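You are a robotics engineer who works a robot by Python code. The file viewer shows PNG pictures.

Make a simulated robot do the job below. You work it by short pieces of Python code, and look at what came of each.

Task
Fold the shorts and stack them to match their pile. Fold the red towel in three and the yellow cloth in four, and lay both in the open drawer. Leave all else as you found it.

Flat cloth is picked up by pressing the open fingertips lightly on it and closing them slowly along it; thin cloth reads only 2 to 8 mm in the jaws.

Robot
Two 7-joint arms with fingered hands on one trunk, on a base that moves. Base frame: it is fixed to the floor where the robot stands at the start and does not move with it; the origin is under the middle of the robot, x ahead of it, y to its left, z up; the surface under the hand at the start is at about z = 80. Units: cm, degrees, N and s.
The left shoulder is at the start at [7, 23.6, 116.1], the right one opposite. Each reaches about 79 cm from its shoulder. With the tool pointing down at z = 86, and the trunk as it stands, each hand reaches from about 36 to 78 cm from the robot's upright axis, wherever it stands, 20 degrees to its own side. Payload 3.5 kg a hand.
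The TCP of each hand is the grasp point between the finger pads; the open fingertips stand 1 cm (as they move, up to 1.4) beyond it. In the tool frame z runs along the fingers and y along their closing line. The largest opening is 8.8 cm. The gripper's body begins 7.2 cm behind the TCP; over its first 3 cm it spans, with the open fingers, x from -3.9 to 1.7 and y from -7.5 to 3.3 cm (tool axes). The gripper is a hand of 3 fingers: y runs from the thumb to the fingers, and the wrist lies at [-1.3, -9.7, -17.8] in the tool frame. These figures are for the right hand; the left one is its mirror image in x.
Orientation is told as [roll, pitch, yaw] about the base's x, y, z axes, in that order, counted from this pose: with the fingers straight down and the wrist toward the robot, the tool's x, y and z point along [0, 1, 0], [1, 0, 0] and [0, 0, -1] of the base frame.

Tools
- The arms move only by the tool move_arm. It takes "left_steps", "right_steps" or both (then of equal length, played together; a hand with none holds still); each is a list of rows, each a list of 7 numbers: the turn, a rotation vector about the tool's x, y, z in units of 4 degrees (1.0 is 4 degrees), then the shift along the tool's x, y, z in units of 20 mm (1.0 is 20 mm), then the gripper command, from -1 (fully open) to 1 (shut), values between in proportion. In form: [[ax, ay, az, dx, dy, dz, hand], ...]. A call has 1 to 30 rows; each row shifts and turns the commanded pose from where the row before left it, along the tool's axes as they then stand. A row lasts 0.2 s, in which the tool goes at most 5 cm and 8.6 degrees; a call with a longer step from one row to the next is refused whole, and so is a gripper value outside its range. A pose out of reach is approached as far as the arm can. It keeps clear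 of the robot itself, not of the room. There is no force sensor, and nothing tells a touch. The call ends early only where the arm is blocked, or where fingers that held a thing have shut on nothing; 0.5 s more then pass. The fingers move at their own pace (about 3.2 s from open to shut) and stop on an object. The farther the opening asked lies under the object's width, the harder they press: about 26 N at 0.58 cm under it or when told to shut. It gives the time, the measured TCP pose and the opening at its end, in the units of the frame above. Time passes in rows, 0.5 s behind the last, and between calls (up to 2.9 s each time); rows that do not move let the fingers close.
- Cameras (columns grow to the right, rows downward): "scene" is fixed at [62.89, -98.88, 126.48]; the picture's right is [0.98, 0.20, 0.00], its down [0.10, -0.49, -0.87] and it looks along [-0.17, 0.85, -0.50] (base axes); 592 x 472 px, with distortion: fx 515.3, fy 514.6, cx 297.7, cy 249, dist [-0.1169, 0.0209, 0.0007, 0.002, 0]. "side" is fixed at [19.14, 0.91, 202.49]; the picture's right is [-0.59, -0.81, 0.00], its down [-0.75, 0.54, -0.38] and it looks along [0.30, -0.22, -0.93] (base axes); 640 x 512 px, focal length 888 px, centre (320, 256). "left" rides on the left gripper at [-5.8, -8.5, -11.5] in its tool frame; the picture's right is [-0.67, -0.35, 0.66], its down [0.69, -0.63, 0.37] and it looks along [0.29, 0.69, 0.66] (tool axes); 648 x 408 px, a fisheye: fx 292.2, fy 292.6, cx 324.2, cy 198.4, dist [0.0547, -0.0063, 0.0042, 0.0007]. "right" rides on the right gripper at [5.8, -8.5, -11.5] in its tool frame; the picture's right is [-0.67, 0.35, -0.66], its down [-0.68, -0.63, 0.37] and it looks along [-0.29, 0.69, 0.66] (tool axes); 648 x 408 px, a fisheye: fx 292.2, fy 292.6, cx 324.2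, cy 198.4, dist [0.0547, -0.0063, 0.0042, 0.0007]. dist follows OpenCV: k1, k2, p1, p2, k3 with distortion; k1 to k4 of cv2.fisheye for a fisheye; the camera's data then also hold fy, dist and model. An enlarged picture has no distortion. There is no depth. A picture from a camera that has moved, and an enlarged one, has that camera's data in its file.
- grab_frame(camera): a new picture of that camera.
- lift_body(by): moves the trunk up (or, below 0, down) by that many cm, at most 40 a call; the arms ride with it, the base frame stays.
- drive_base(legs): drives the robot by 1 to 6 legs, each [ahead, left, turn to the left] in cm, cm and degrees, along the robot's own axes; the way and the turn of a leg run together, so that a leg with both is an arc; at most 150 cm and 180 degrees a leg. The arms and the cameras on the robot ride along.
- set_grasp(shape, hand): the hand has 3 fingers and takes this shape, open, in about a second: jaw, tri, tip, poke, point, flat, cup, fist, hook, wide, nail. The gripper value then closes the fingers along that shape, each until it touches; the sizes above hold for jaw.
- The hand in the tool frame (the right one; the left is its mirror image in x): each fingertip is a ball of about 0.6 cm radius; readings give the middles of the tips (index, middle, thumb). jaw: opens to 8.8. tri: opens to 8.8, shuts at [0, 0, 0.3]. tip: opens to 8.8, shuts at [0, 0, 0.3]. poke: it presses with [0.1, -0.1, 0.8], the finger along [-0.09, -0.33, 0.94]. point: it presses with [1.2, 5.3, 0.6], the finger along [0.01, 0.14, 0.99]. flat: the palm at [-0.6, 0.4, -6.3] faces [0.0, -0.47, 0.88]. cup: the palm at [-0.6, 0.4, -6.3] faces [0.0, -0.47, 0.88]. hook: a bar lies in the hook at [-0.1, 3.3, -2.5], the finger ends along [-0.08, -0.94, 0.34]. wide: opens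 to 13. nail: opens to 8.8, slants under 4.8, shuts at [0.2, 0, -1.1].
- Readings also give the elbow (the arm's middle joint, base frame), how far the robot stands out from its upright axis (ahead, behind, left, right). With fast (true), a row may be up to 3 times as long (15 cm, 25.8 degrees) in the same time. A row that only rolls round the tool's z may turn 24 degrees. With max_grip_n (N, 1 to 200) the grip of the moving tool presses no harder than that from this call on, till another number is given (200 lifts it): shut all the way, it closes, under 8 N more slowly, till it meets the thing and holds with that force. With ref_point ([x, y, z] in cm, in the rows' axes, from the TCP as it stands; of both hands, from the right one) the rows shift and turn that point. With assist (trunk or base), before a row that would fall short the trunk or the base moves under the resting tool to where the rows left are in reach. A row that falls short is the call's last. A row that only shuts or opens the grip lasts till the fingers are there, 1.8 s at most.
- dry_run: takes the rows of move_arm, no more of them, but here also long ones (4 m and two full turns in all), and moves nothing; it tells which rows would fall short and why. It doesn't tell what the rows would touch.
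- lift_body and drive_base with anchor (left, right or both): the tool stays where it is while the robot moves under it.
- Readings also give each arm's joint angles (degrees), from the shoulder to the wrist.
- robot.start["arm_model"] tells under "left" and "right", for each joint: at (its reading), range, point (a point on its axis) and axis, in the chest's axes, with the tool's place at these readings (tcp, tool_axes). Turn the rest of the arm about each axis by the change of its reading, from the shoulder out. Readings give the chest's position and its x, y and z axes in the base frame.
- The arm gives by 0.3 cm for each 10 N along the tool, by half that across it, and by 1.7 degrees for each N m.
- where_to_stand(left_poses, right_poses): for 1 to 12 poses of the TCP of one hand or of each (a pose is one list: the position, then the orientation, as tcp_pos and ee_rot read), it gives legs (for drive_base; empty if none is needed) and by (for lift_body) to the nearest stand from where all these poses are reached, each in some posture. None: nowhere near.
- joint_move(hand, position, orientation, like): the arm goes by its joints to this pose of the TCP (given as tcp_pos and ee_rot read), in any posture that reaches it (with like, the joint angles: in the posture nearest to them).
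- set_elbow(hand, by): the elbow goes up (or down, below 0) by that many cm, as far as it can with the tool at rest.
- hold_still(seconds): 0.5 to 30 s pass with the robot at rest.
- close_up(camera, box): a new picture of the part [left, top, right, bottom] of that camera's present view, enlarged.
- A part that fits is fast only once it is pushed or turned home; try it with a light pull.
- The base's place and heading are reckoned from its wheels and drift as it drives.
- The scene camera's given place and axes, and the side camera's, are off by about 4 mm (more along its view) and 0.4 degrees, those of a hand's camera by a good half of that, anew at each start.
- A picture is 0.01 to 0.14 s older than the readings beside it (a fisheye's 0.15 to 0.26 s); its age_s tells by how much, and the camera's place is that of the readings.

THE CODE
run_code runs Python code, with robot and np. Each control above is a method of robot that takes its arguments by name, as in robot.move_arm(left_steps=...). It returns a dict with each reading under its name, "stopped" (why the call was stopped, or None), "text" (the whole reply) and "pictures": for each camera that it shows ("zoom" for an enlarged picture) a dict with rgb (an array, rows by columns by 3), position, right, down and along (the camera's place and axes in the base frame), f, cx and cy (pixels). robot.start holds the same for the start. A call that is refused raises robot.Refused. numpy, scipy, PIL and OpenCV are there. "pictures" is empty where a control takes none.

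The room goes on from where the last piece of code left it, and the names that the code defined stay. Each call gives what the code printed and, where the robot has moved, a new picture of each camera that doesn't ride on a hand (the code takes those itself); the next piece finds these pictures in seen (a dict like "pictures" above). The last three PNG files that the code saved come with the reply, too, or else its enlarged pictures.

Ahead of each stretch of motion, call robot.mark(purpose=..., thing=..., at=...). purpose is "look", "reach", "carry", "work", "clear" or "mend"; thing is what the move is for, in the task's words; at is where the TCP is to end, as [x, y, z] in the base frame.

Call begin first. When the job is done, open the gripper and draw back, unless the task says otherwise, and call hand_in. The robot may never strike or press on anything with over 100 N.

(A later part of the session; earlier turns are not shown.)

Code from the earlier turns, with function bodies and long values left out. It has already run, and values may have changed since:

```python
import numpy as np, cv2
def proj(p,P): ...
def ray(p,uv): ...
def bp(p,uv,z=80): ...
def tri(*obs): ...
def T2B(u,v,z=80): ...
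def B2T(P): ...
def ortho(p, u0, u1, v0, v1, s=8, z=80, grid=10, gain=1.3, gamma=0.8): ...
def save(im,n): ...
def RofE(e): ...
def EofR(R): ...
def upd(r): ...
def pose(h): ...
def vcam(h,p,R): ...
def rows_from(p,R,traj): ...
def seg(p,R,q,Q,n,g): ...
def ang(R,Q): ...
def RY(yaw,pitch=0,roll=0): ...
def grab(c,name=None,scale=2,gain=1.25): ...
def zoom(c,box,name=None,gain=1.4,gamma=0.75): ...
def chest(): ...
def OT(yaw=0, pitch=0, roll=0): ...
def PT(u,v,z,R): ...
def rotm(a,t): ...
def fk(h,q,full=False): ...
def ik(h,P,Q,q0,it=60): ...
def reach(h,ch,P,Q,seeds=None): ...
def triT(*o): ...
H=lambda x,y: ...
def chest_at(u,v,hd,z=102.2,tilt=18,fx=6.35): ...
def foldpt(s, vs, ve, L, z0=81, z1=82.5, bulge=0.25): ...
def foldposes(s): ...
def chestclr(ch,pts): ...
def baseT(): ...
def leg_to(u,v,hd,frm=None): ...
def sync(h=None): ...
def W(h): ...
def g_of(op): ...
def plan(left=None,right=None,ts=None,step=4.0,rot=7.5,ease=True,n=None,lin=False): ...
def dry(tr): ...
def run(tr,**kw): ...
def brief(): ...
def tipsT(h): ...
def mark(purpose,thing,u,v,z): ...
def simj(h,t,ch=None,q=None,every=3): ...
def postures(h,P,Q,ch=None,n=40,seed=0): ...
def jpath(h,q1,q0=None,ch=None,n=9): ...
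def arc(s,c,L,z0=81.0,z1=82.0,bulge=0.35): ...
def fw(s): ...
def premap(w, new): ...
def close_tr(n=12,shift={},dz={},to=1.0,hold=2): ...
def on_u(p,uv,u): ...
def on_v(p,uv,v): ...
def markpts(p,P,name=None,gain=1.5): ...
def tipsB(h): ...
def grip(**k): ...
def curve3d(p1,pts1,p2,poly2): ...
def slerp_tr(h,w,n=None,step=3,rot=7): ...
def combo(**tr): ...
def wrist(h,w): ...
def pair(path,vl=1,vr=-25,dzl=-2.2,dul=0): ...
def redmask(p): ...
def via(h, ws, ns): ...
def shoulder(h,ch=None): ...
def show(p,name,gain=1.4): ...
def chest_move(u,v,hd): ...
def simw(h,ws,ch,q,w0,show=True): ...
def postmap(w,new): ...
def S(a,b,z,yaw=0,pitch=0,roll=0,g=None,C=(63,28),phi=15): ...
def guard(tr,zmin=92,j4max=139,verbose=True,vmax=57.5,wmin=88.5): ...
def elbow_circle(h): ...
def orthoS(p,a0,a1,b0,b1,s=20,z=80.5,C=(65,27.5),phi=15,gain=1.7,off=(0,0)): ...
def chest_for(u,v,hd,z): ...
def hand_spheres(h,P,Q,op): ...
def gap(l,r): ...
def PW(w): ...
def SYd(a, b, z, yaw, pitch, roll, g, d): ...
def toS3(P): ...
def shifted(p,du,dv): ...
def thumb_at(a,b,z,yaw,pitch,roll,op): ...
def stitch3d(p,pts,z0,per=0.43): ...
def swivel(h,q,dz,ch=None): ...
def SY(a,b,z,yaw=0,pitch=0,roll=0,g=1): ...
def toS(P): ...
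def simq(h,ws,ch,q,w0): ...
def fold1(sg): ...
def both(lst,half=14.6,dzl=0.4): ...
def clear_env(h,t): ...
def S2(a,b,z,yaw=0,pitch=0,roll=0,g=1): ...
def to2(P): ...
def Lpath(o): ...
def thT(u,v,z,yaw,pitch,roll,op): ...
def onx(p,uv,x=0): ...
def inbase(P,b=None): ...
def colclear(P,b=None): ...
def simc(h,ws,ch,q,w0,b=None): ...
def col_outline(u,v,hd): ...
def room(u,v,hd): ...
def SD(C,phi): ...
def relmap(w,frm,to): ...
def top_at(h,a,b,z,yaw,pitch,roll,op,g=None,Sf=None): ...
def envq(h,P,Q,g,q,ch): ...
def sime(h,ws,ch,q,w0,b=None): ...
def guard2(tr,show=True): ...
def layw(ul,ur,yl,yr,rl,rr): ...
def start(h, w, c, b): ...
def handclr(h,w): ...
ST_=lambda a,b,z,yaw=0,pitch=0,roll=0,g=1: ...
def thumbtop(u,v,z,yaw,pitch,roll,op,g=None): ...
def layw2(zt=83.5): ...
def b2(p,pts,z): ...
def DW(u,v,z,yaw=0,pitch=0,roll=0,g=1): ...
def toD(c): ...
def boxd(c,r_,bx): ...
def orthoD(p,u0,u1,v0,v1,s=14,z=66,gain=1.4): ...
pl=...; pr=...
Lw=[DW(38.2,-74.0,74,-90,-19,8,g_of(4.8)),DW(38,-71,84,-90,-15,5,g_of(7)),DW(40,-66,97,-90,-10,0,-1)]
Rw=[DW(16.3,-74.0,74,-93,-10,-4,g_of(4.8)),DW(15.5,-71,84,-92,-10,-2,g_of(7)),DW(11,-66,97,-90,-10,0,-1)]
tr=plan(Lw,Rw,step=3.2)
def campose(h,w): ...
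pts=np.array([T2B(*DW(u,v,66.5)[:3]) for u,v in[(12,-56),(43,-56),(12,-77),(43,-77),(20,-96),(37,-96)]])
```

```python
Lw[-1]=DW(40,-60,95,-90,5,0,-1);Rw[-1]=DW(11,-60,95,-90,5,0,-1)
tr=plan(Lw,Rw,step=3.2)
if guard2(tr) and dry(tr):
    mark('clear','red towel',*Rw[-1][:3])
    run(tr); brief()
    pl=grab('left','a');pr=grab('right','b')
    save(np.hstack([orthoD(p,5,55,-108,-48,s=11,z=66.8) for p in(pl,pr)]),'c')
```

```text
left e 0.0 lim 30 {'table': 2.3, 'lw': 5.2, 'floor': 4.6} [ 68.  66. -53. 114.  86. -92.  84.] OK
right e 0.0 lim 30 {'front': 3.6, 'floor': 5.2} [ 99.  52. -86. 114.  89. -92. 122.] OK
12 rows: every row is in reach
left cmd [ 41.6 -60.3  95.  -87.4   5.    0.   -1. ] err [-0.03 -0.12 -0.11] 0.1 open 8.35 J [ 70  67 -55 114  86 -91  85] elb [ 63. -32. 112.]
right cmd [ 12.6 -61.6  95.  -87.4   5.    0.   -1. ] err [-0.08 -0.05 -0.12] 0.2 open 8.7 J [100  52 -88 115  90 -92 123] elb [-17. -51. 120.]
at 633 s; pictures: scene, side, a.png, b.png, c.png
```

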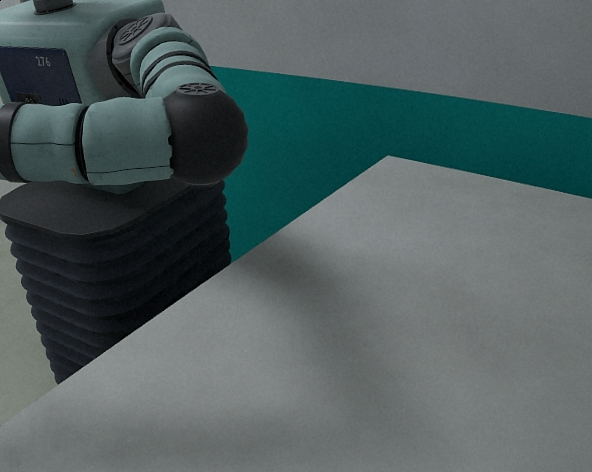

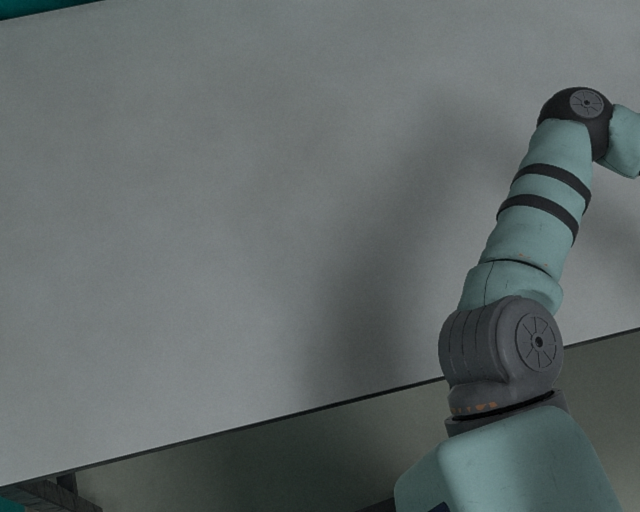

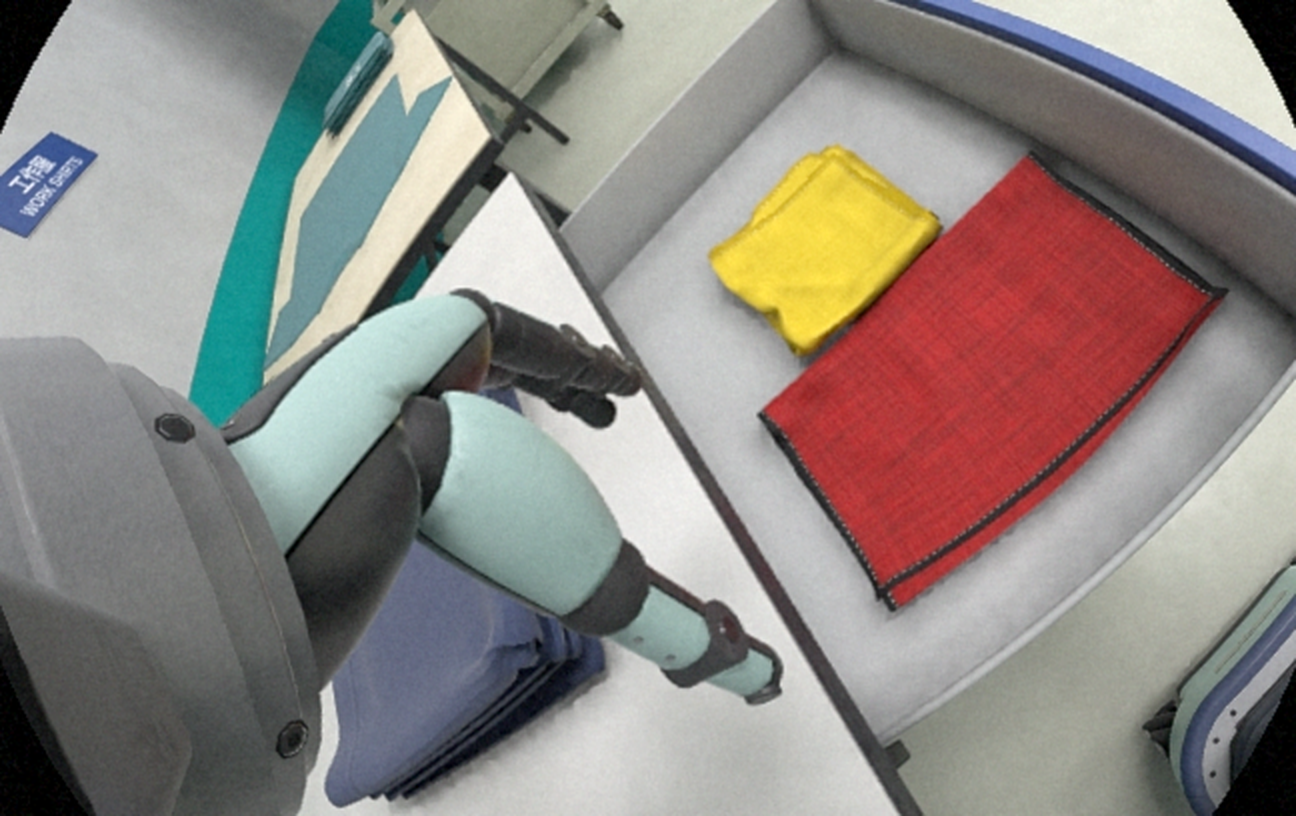

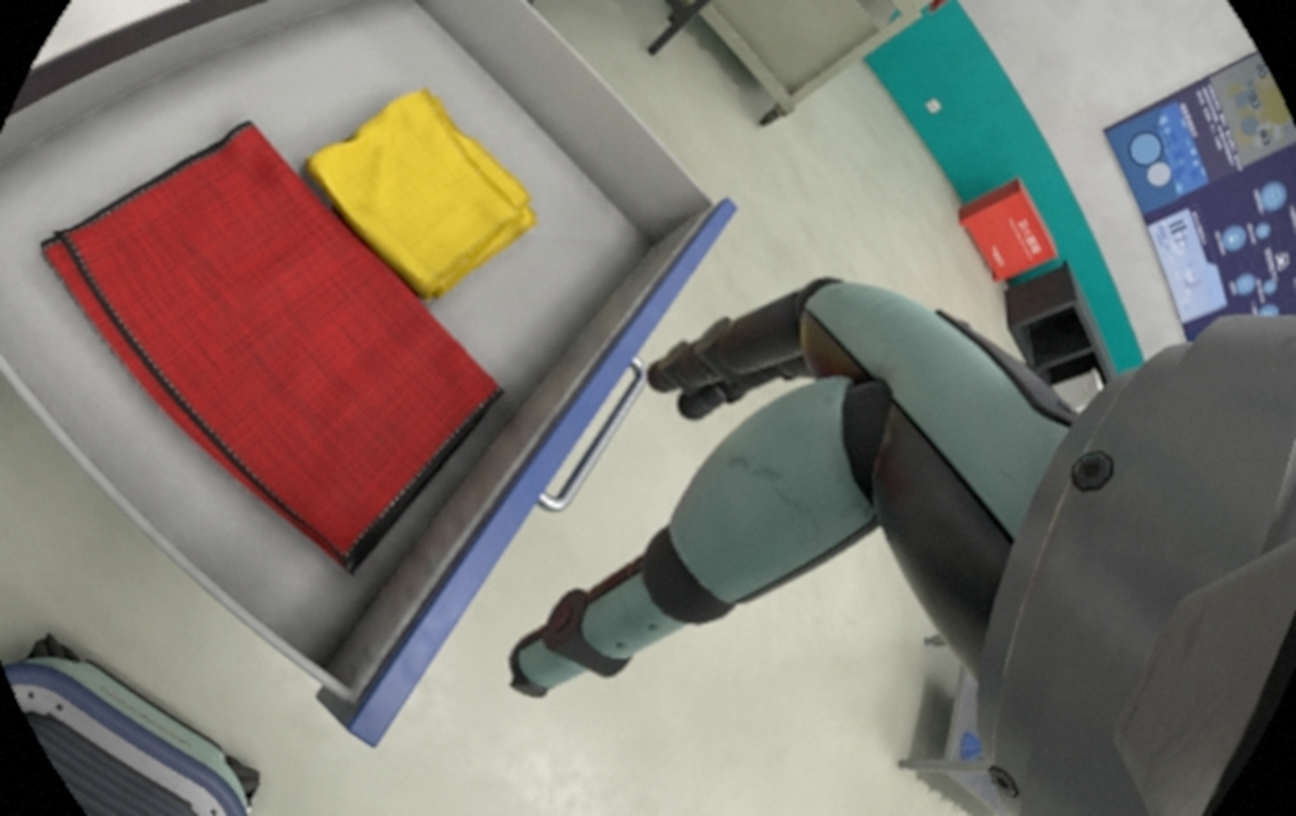

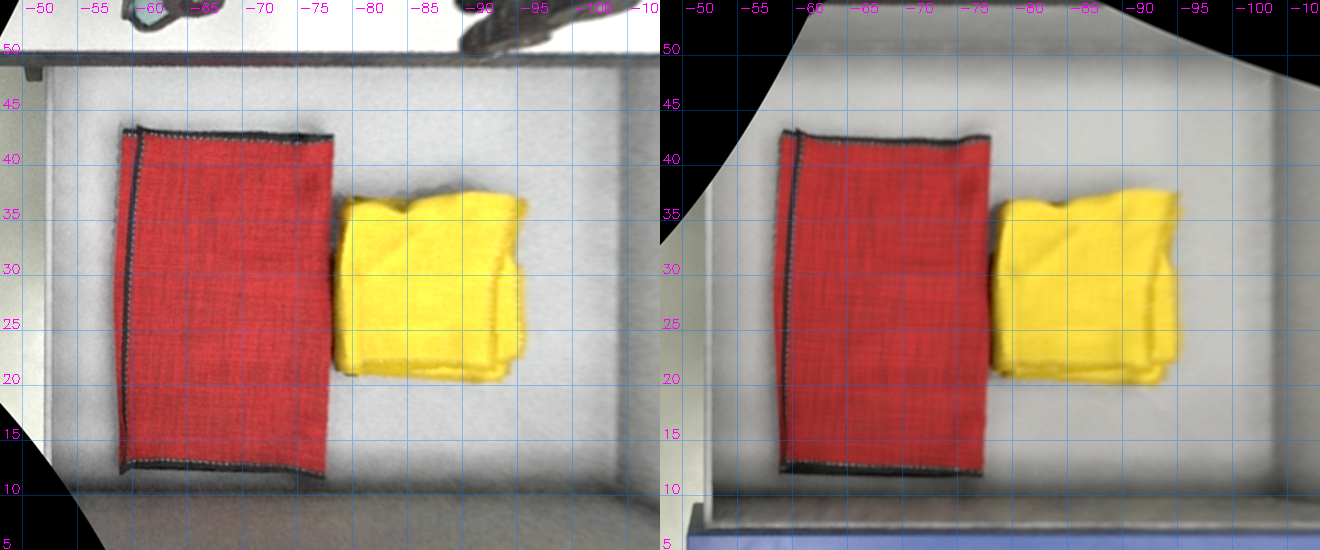

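```python
z1=zoom('left',[335,40,635,330],'a',gain=1.1);z2=zoom('right',[130,30,290,170],'b',gain=1.1);z3=zoom('left',[140,190,340,408],'c',gain=1.1)
```

```text
at 633 s; pictures: a.png, b.png, c.png
```

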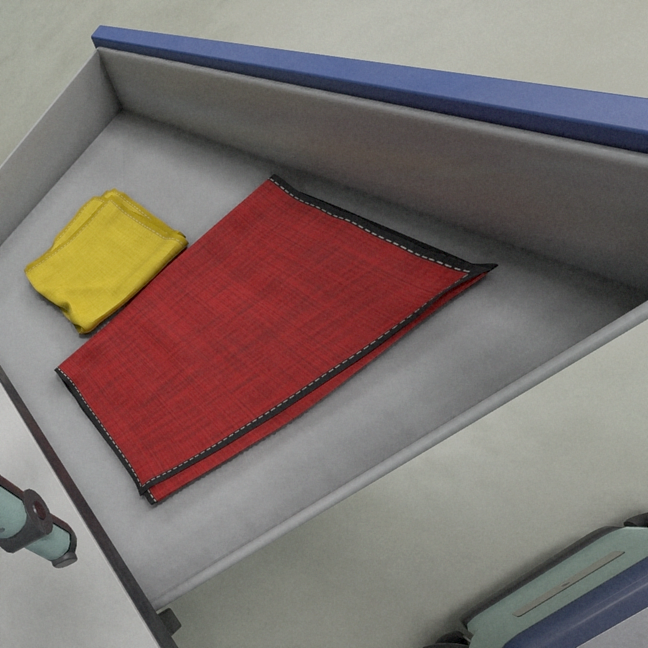

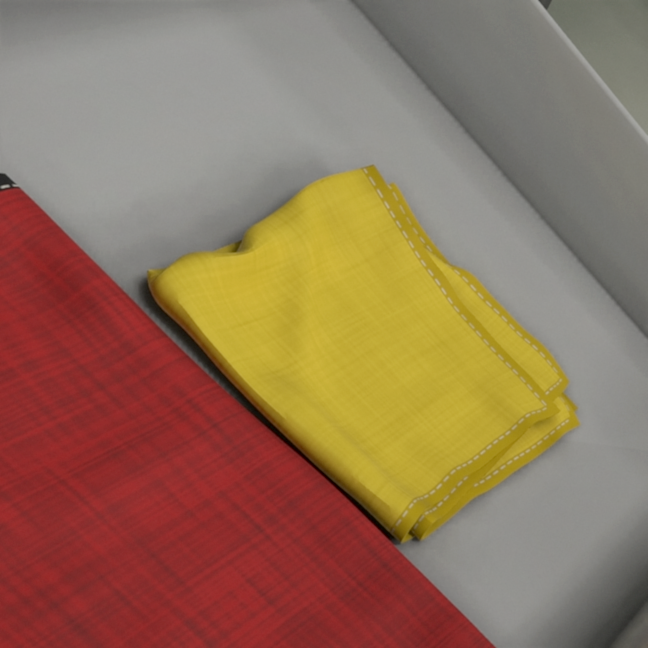

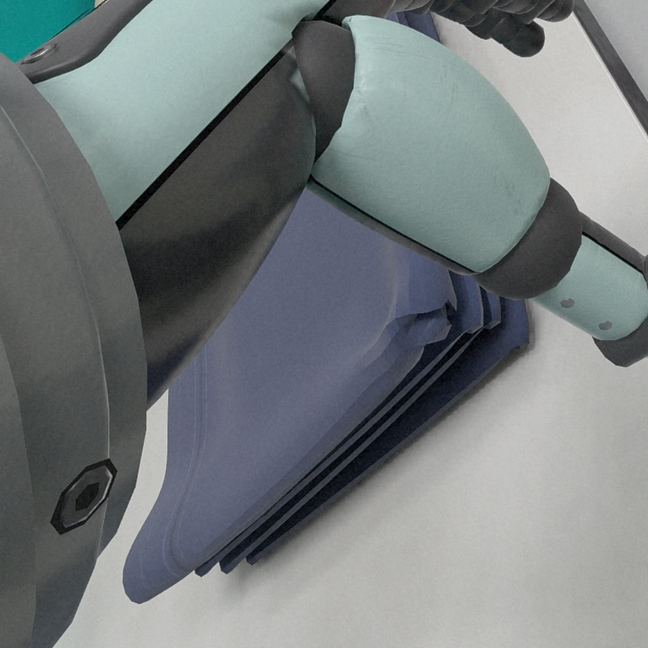

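Request:
hand_in()

```text
Handed in.
```

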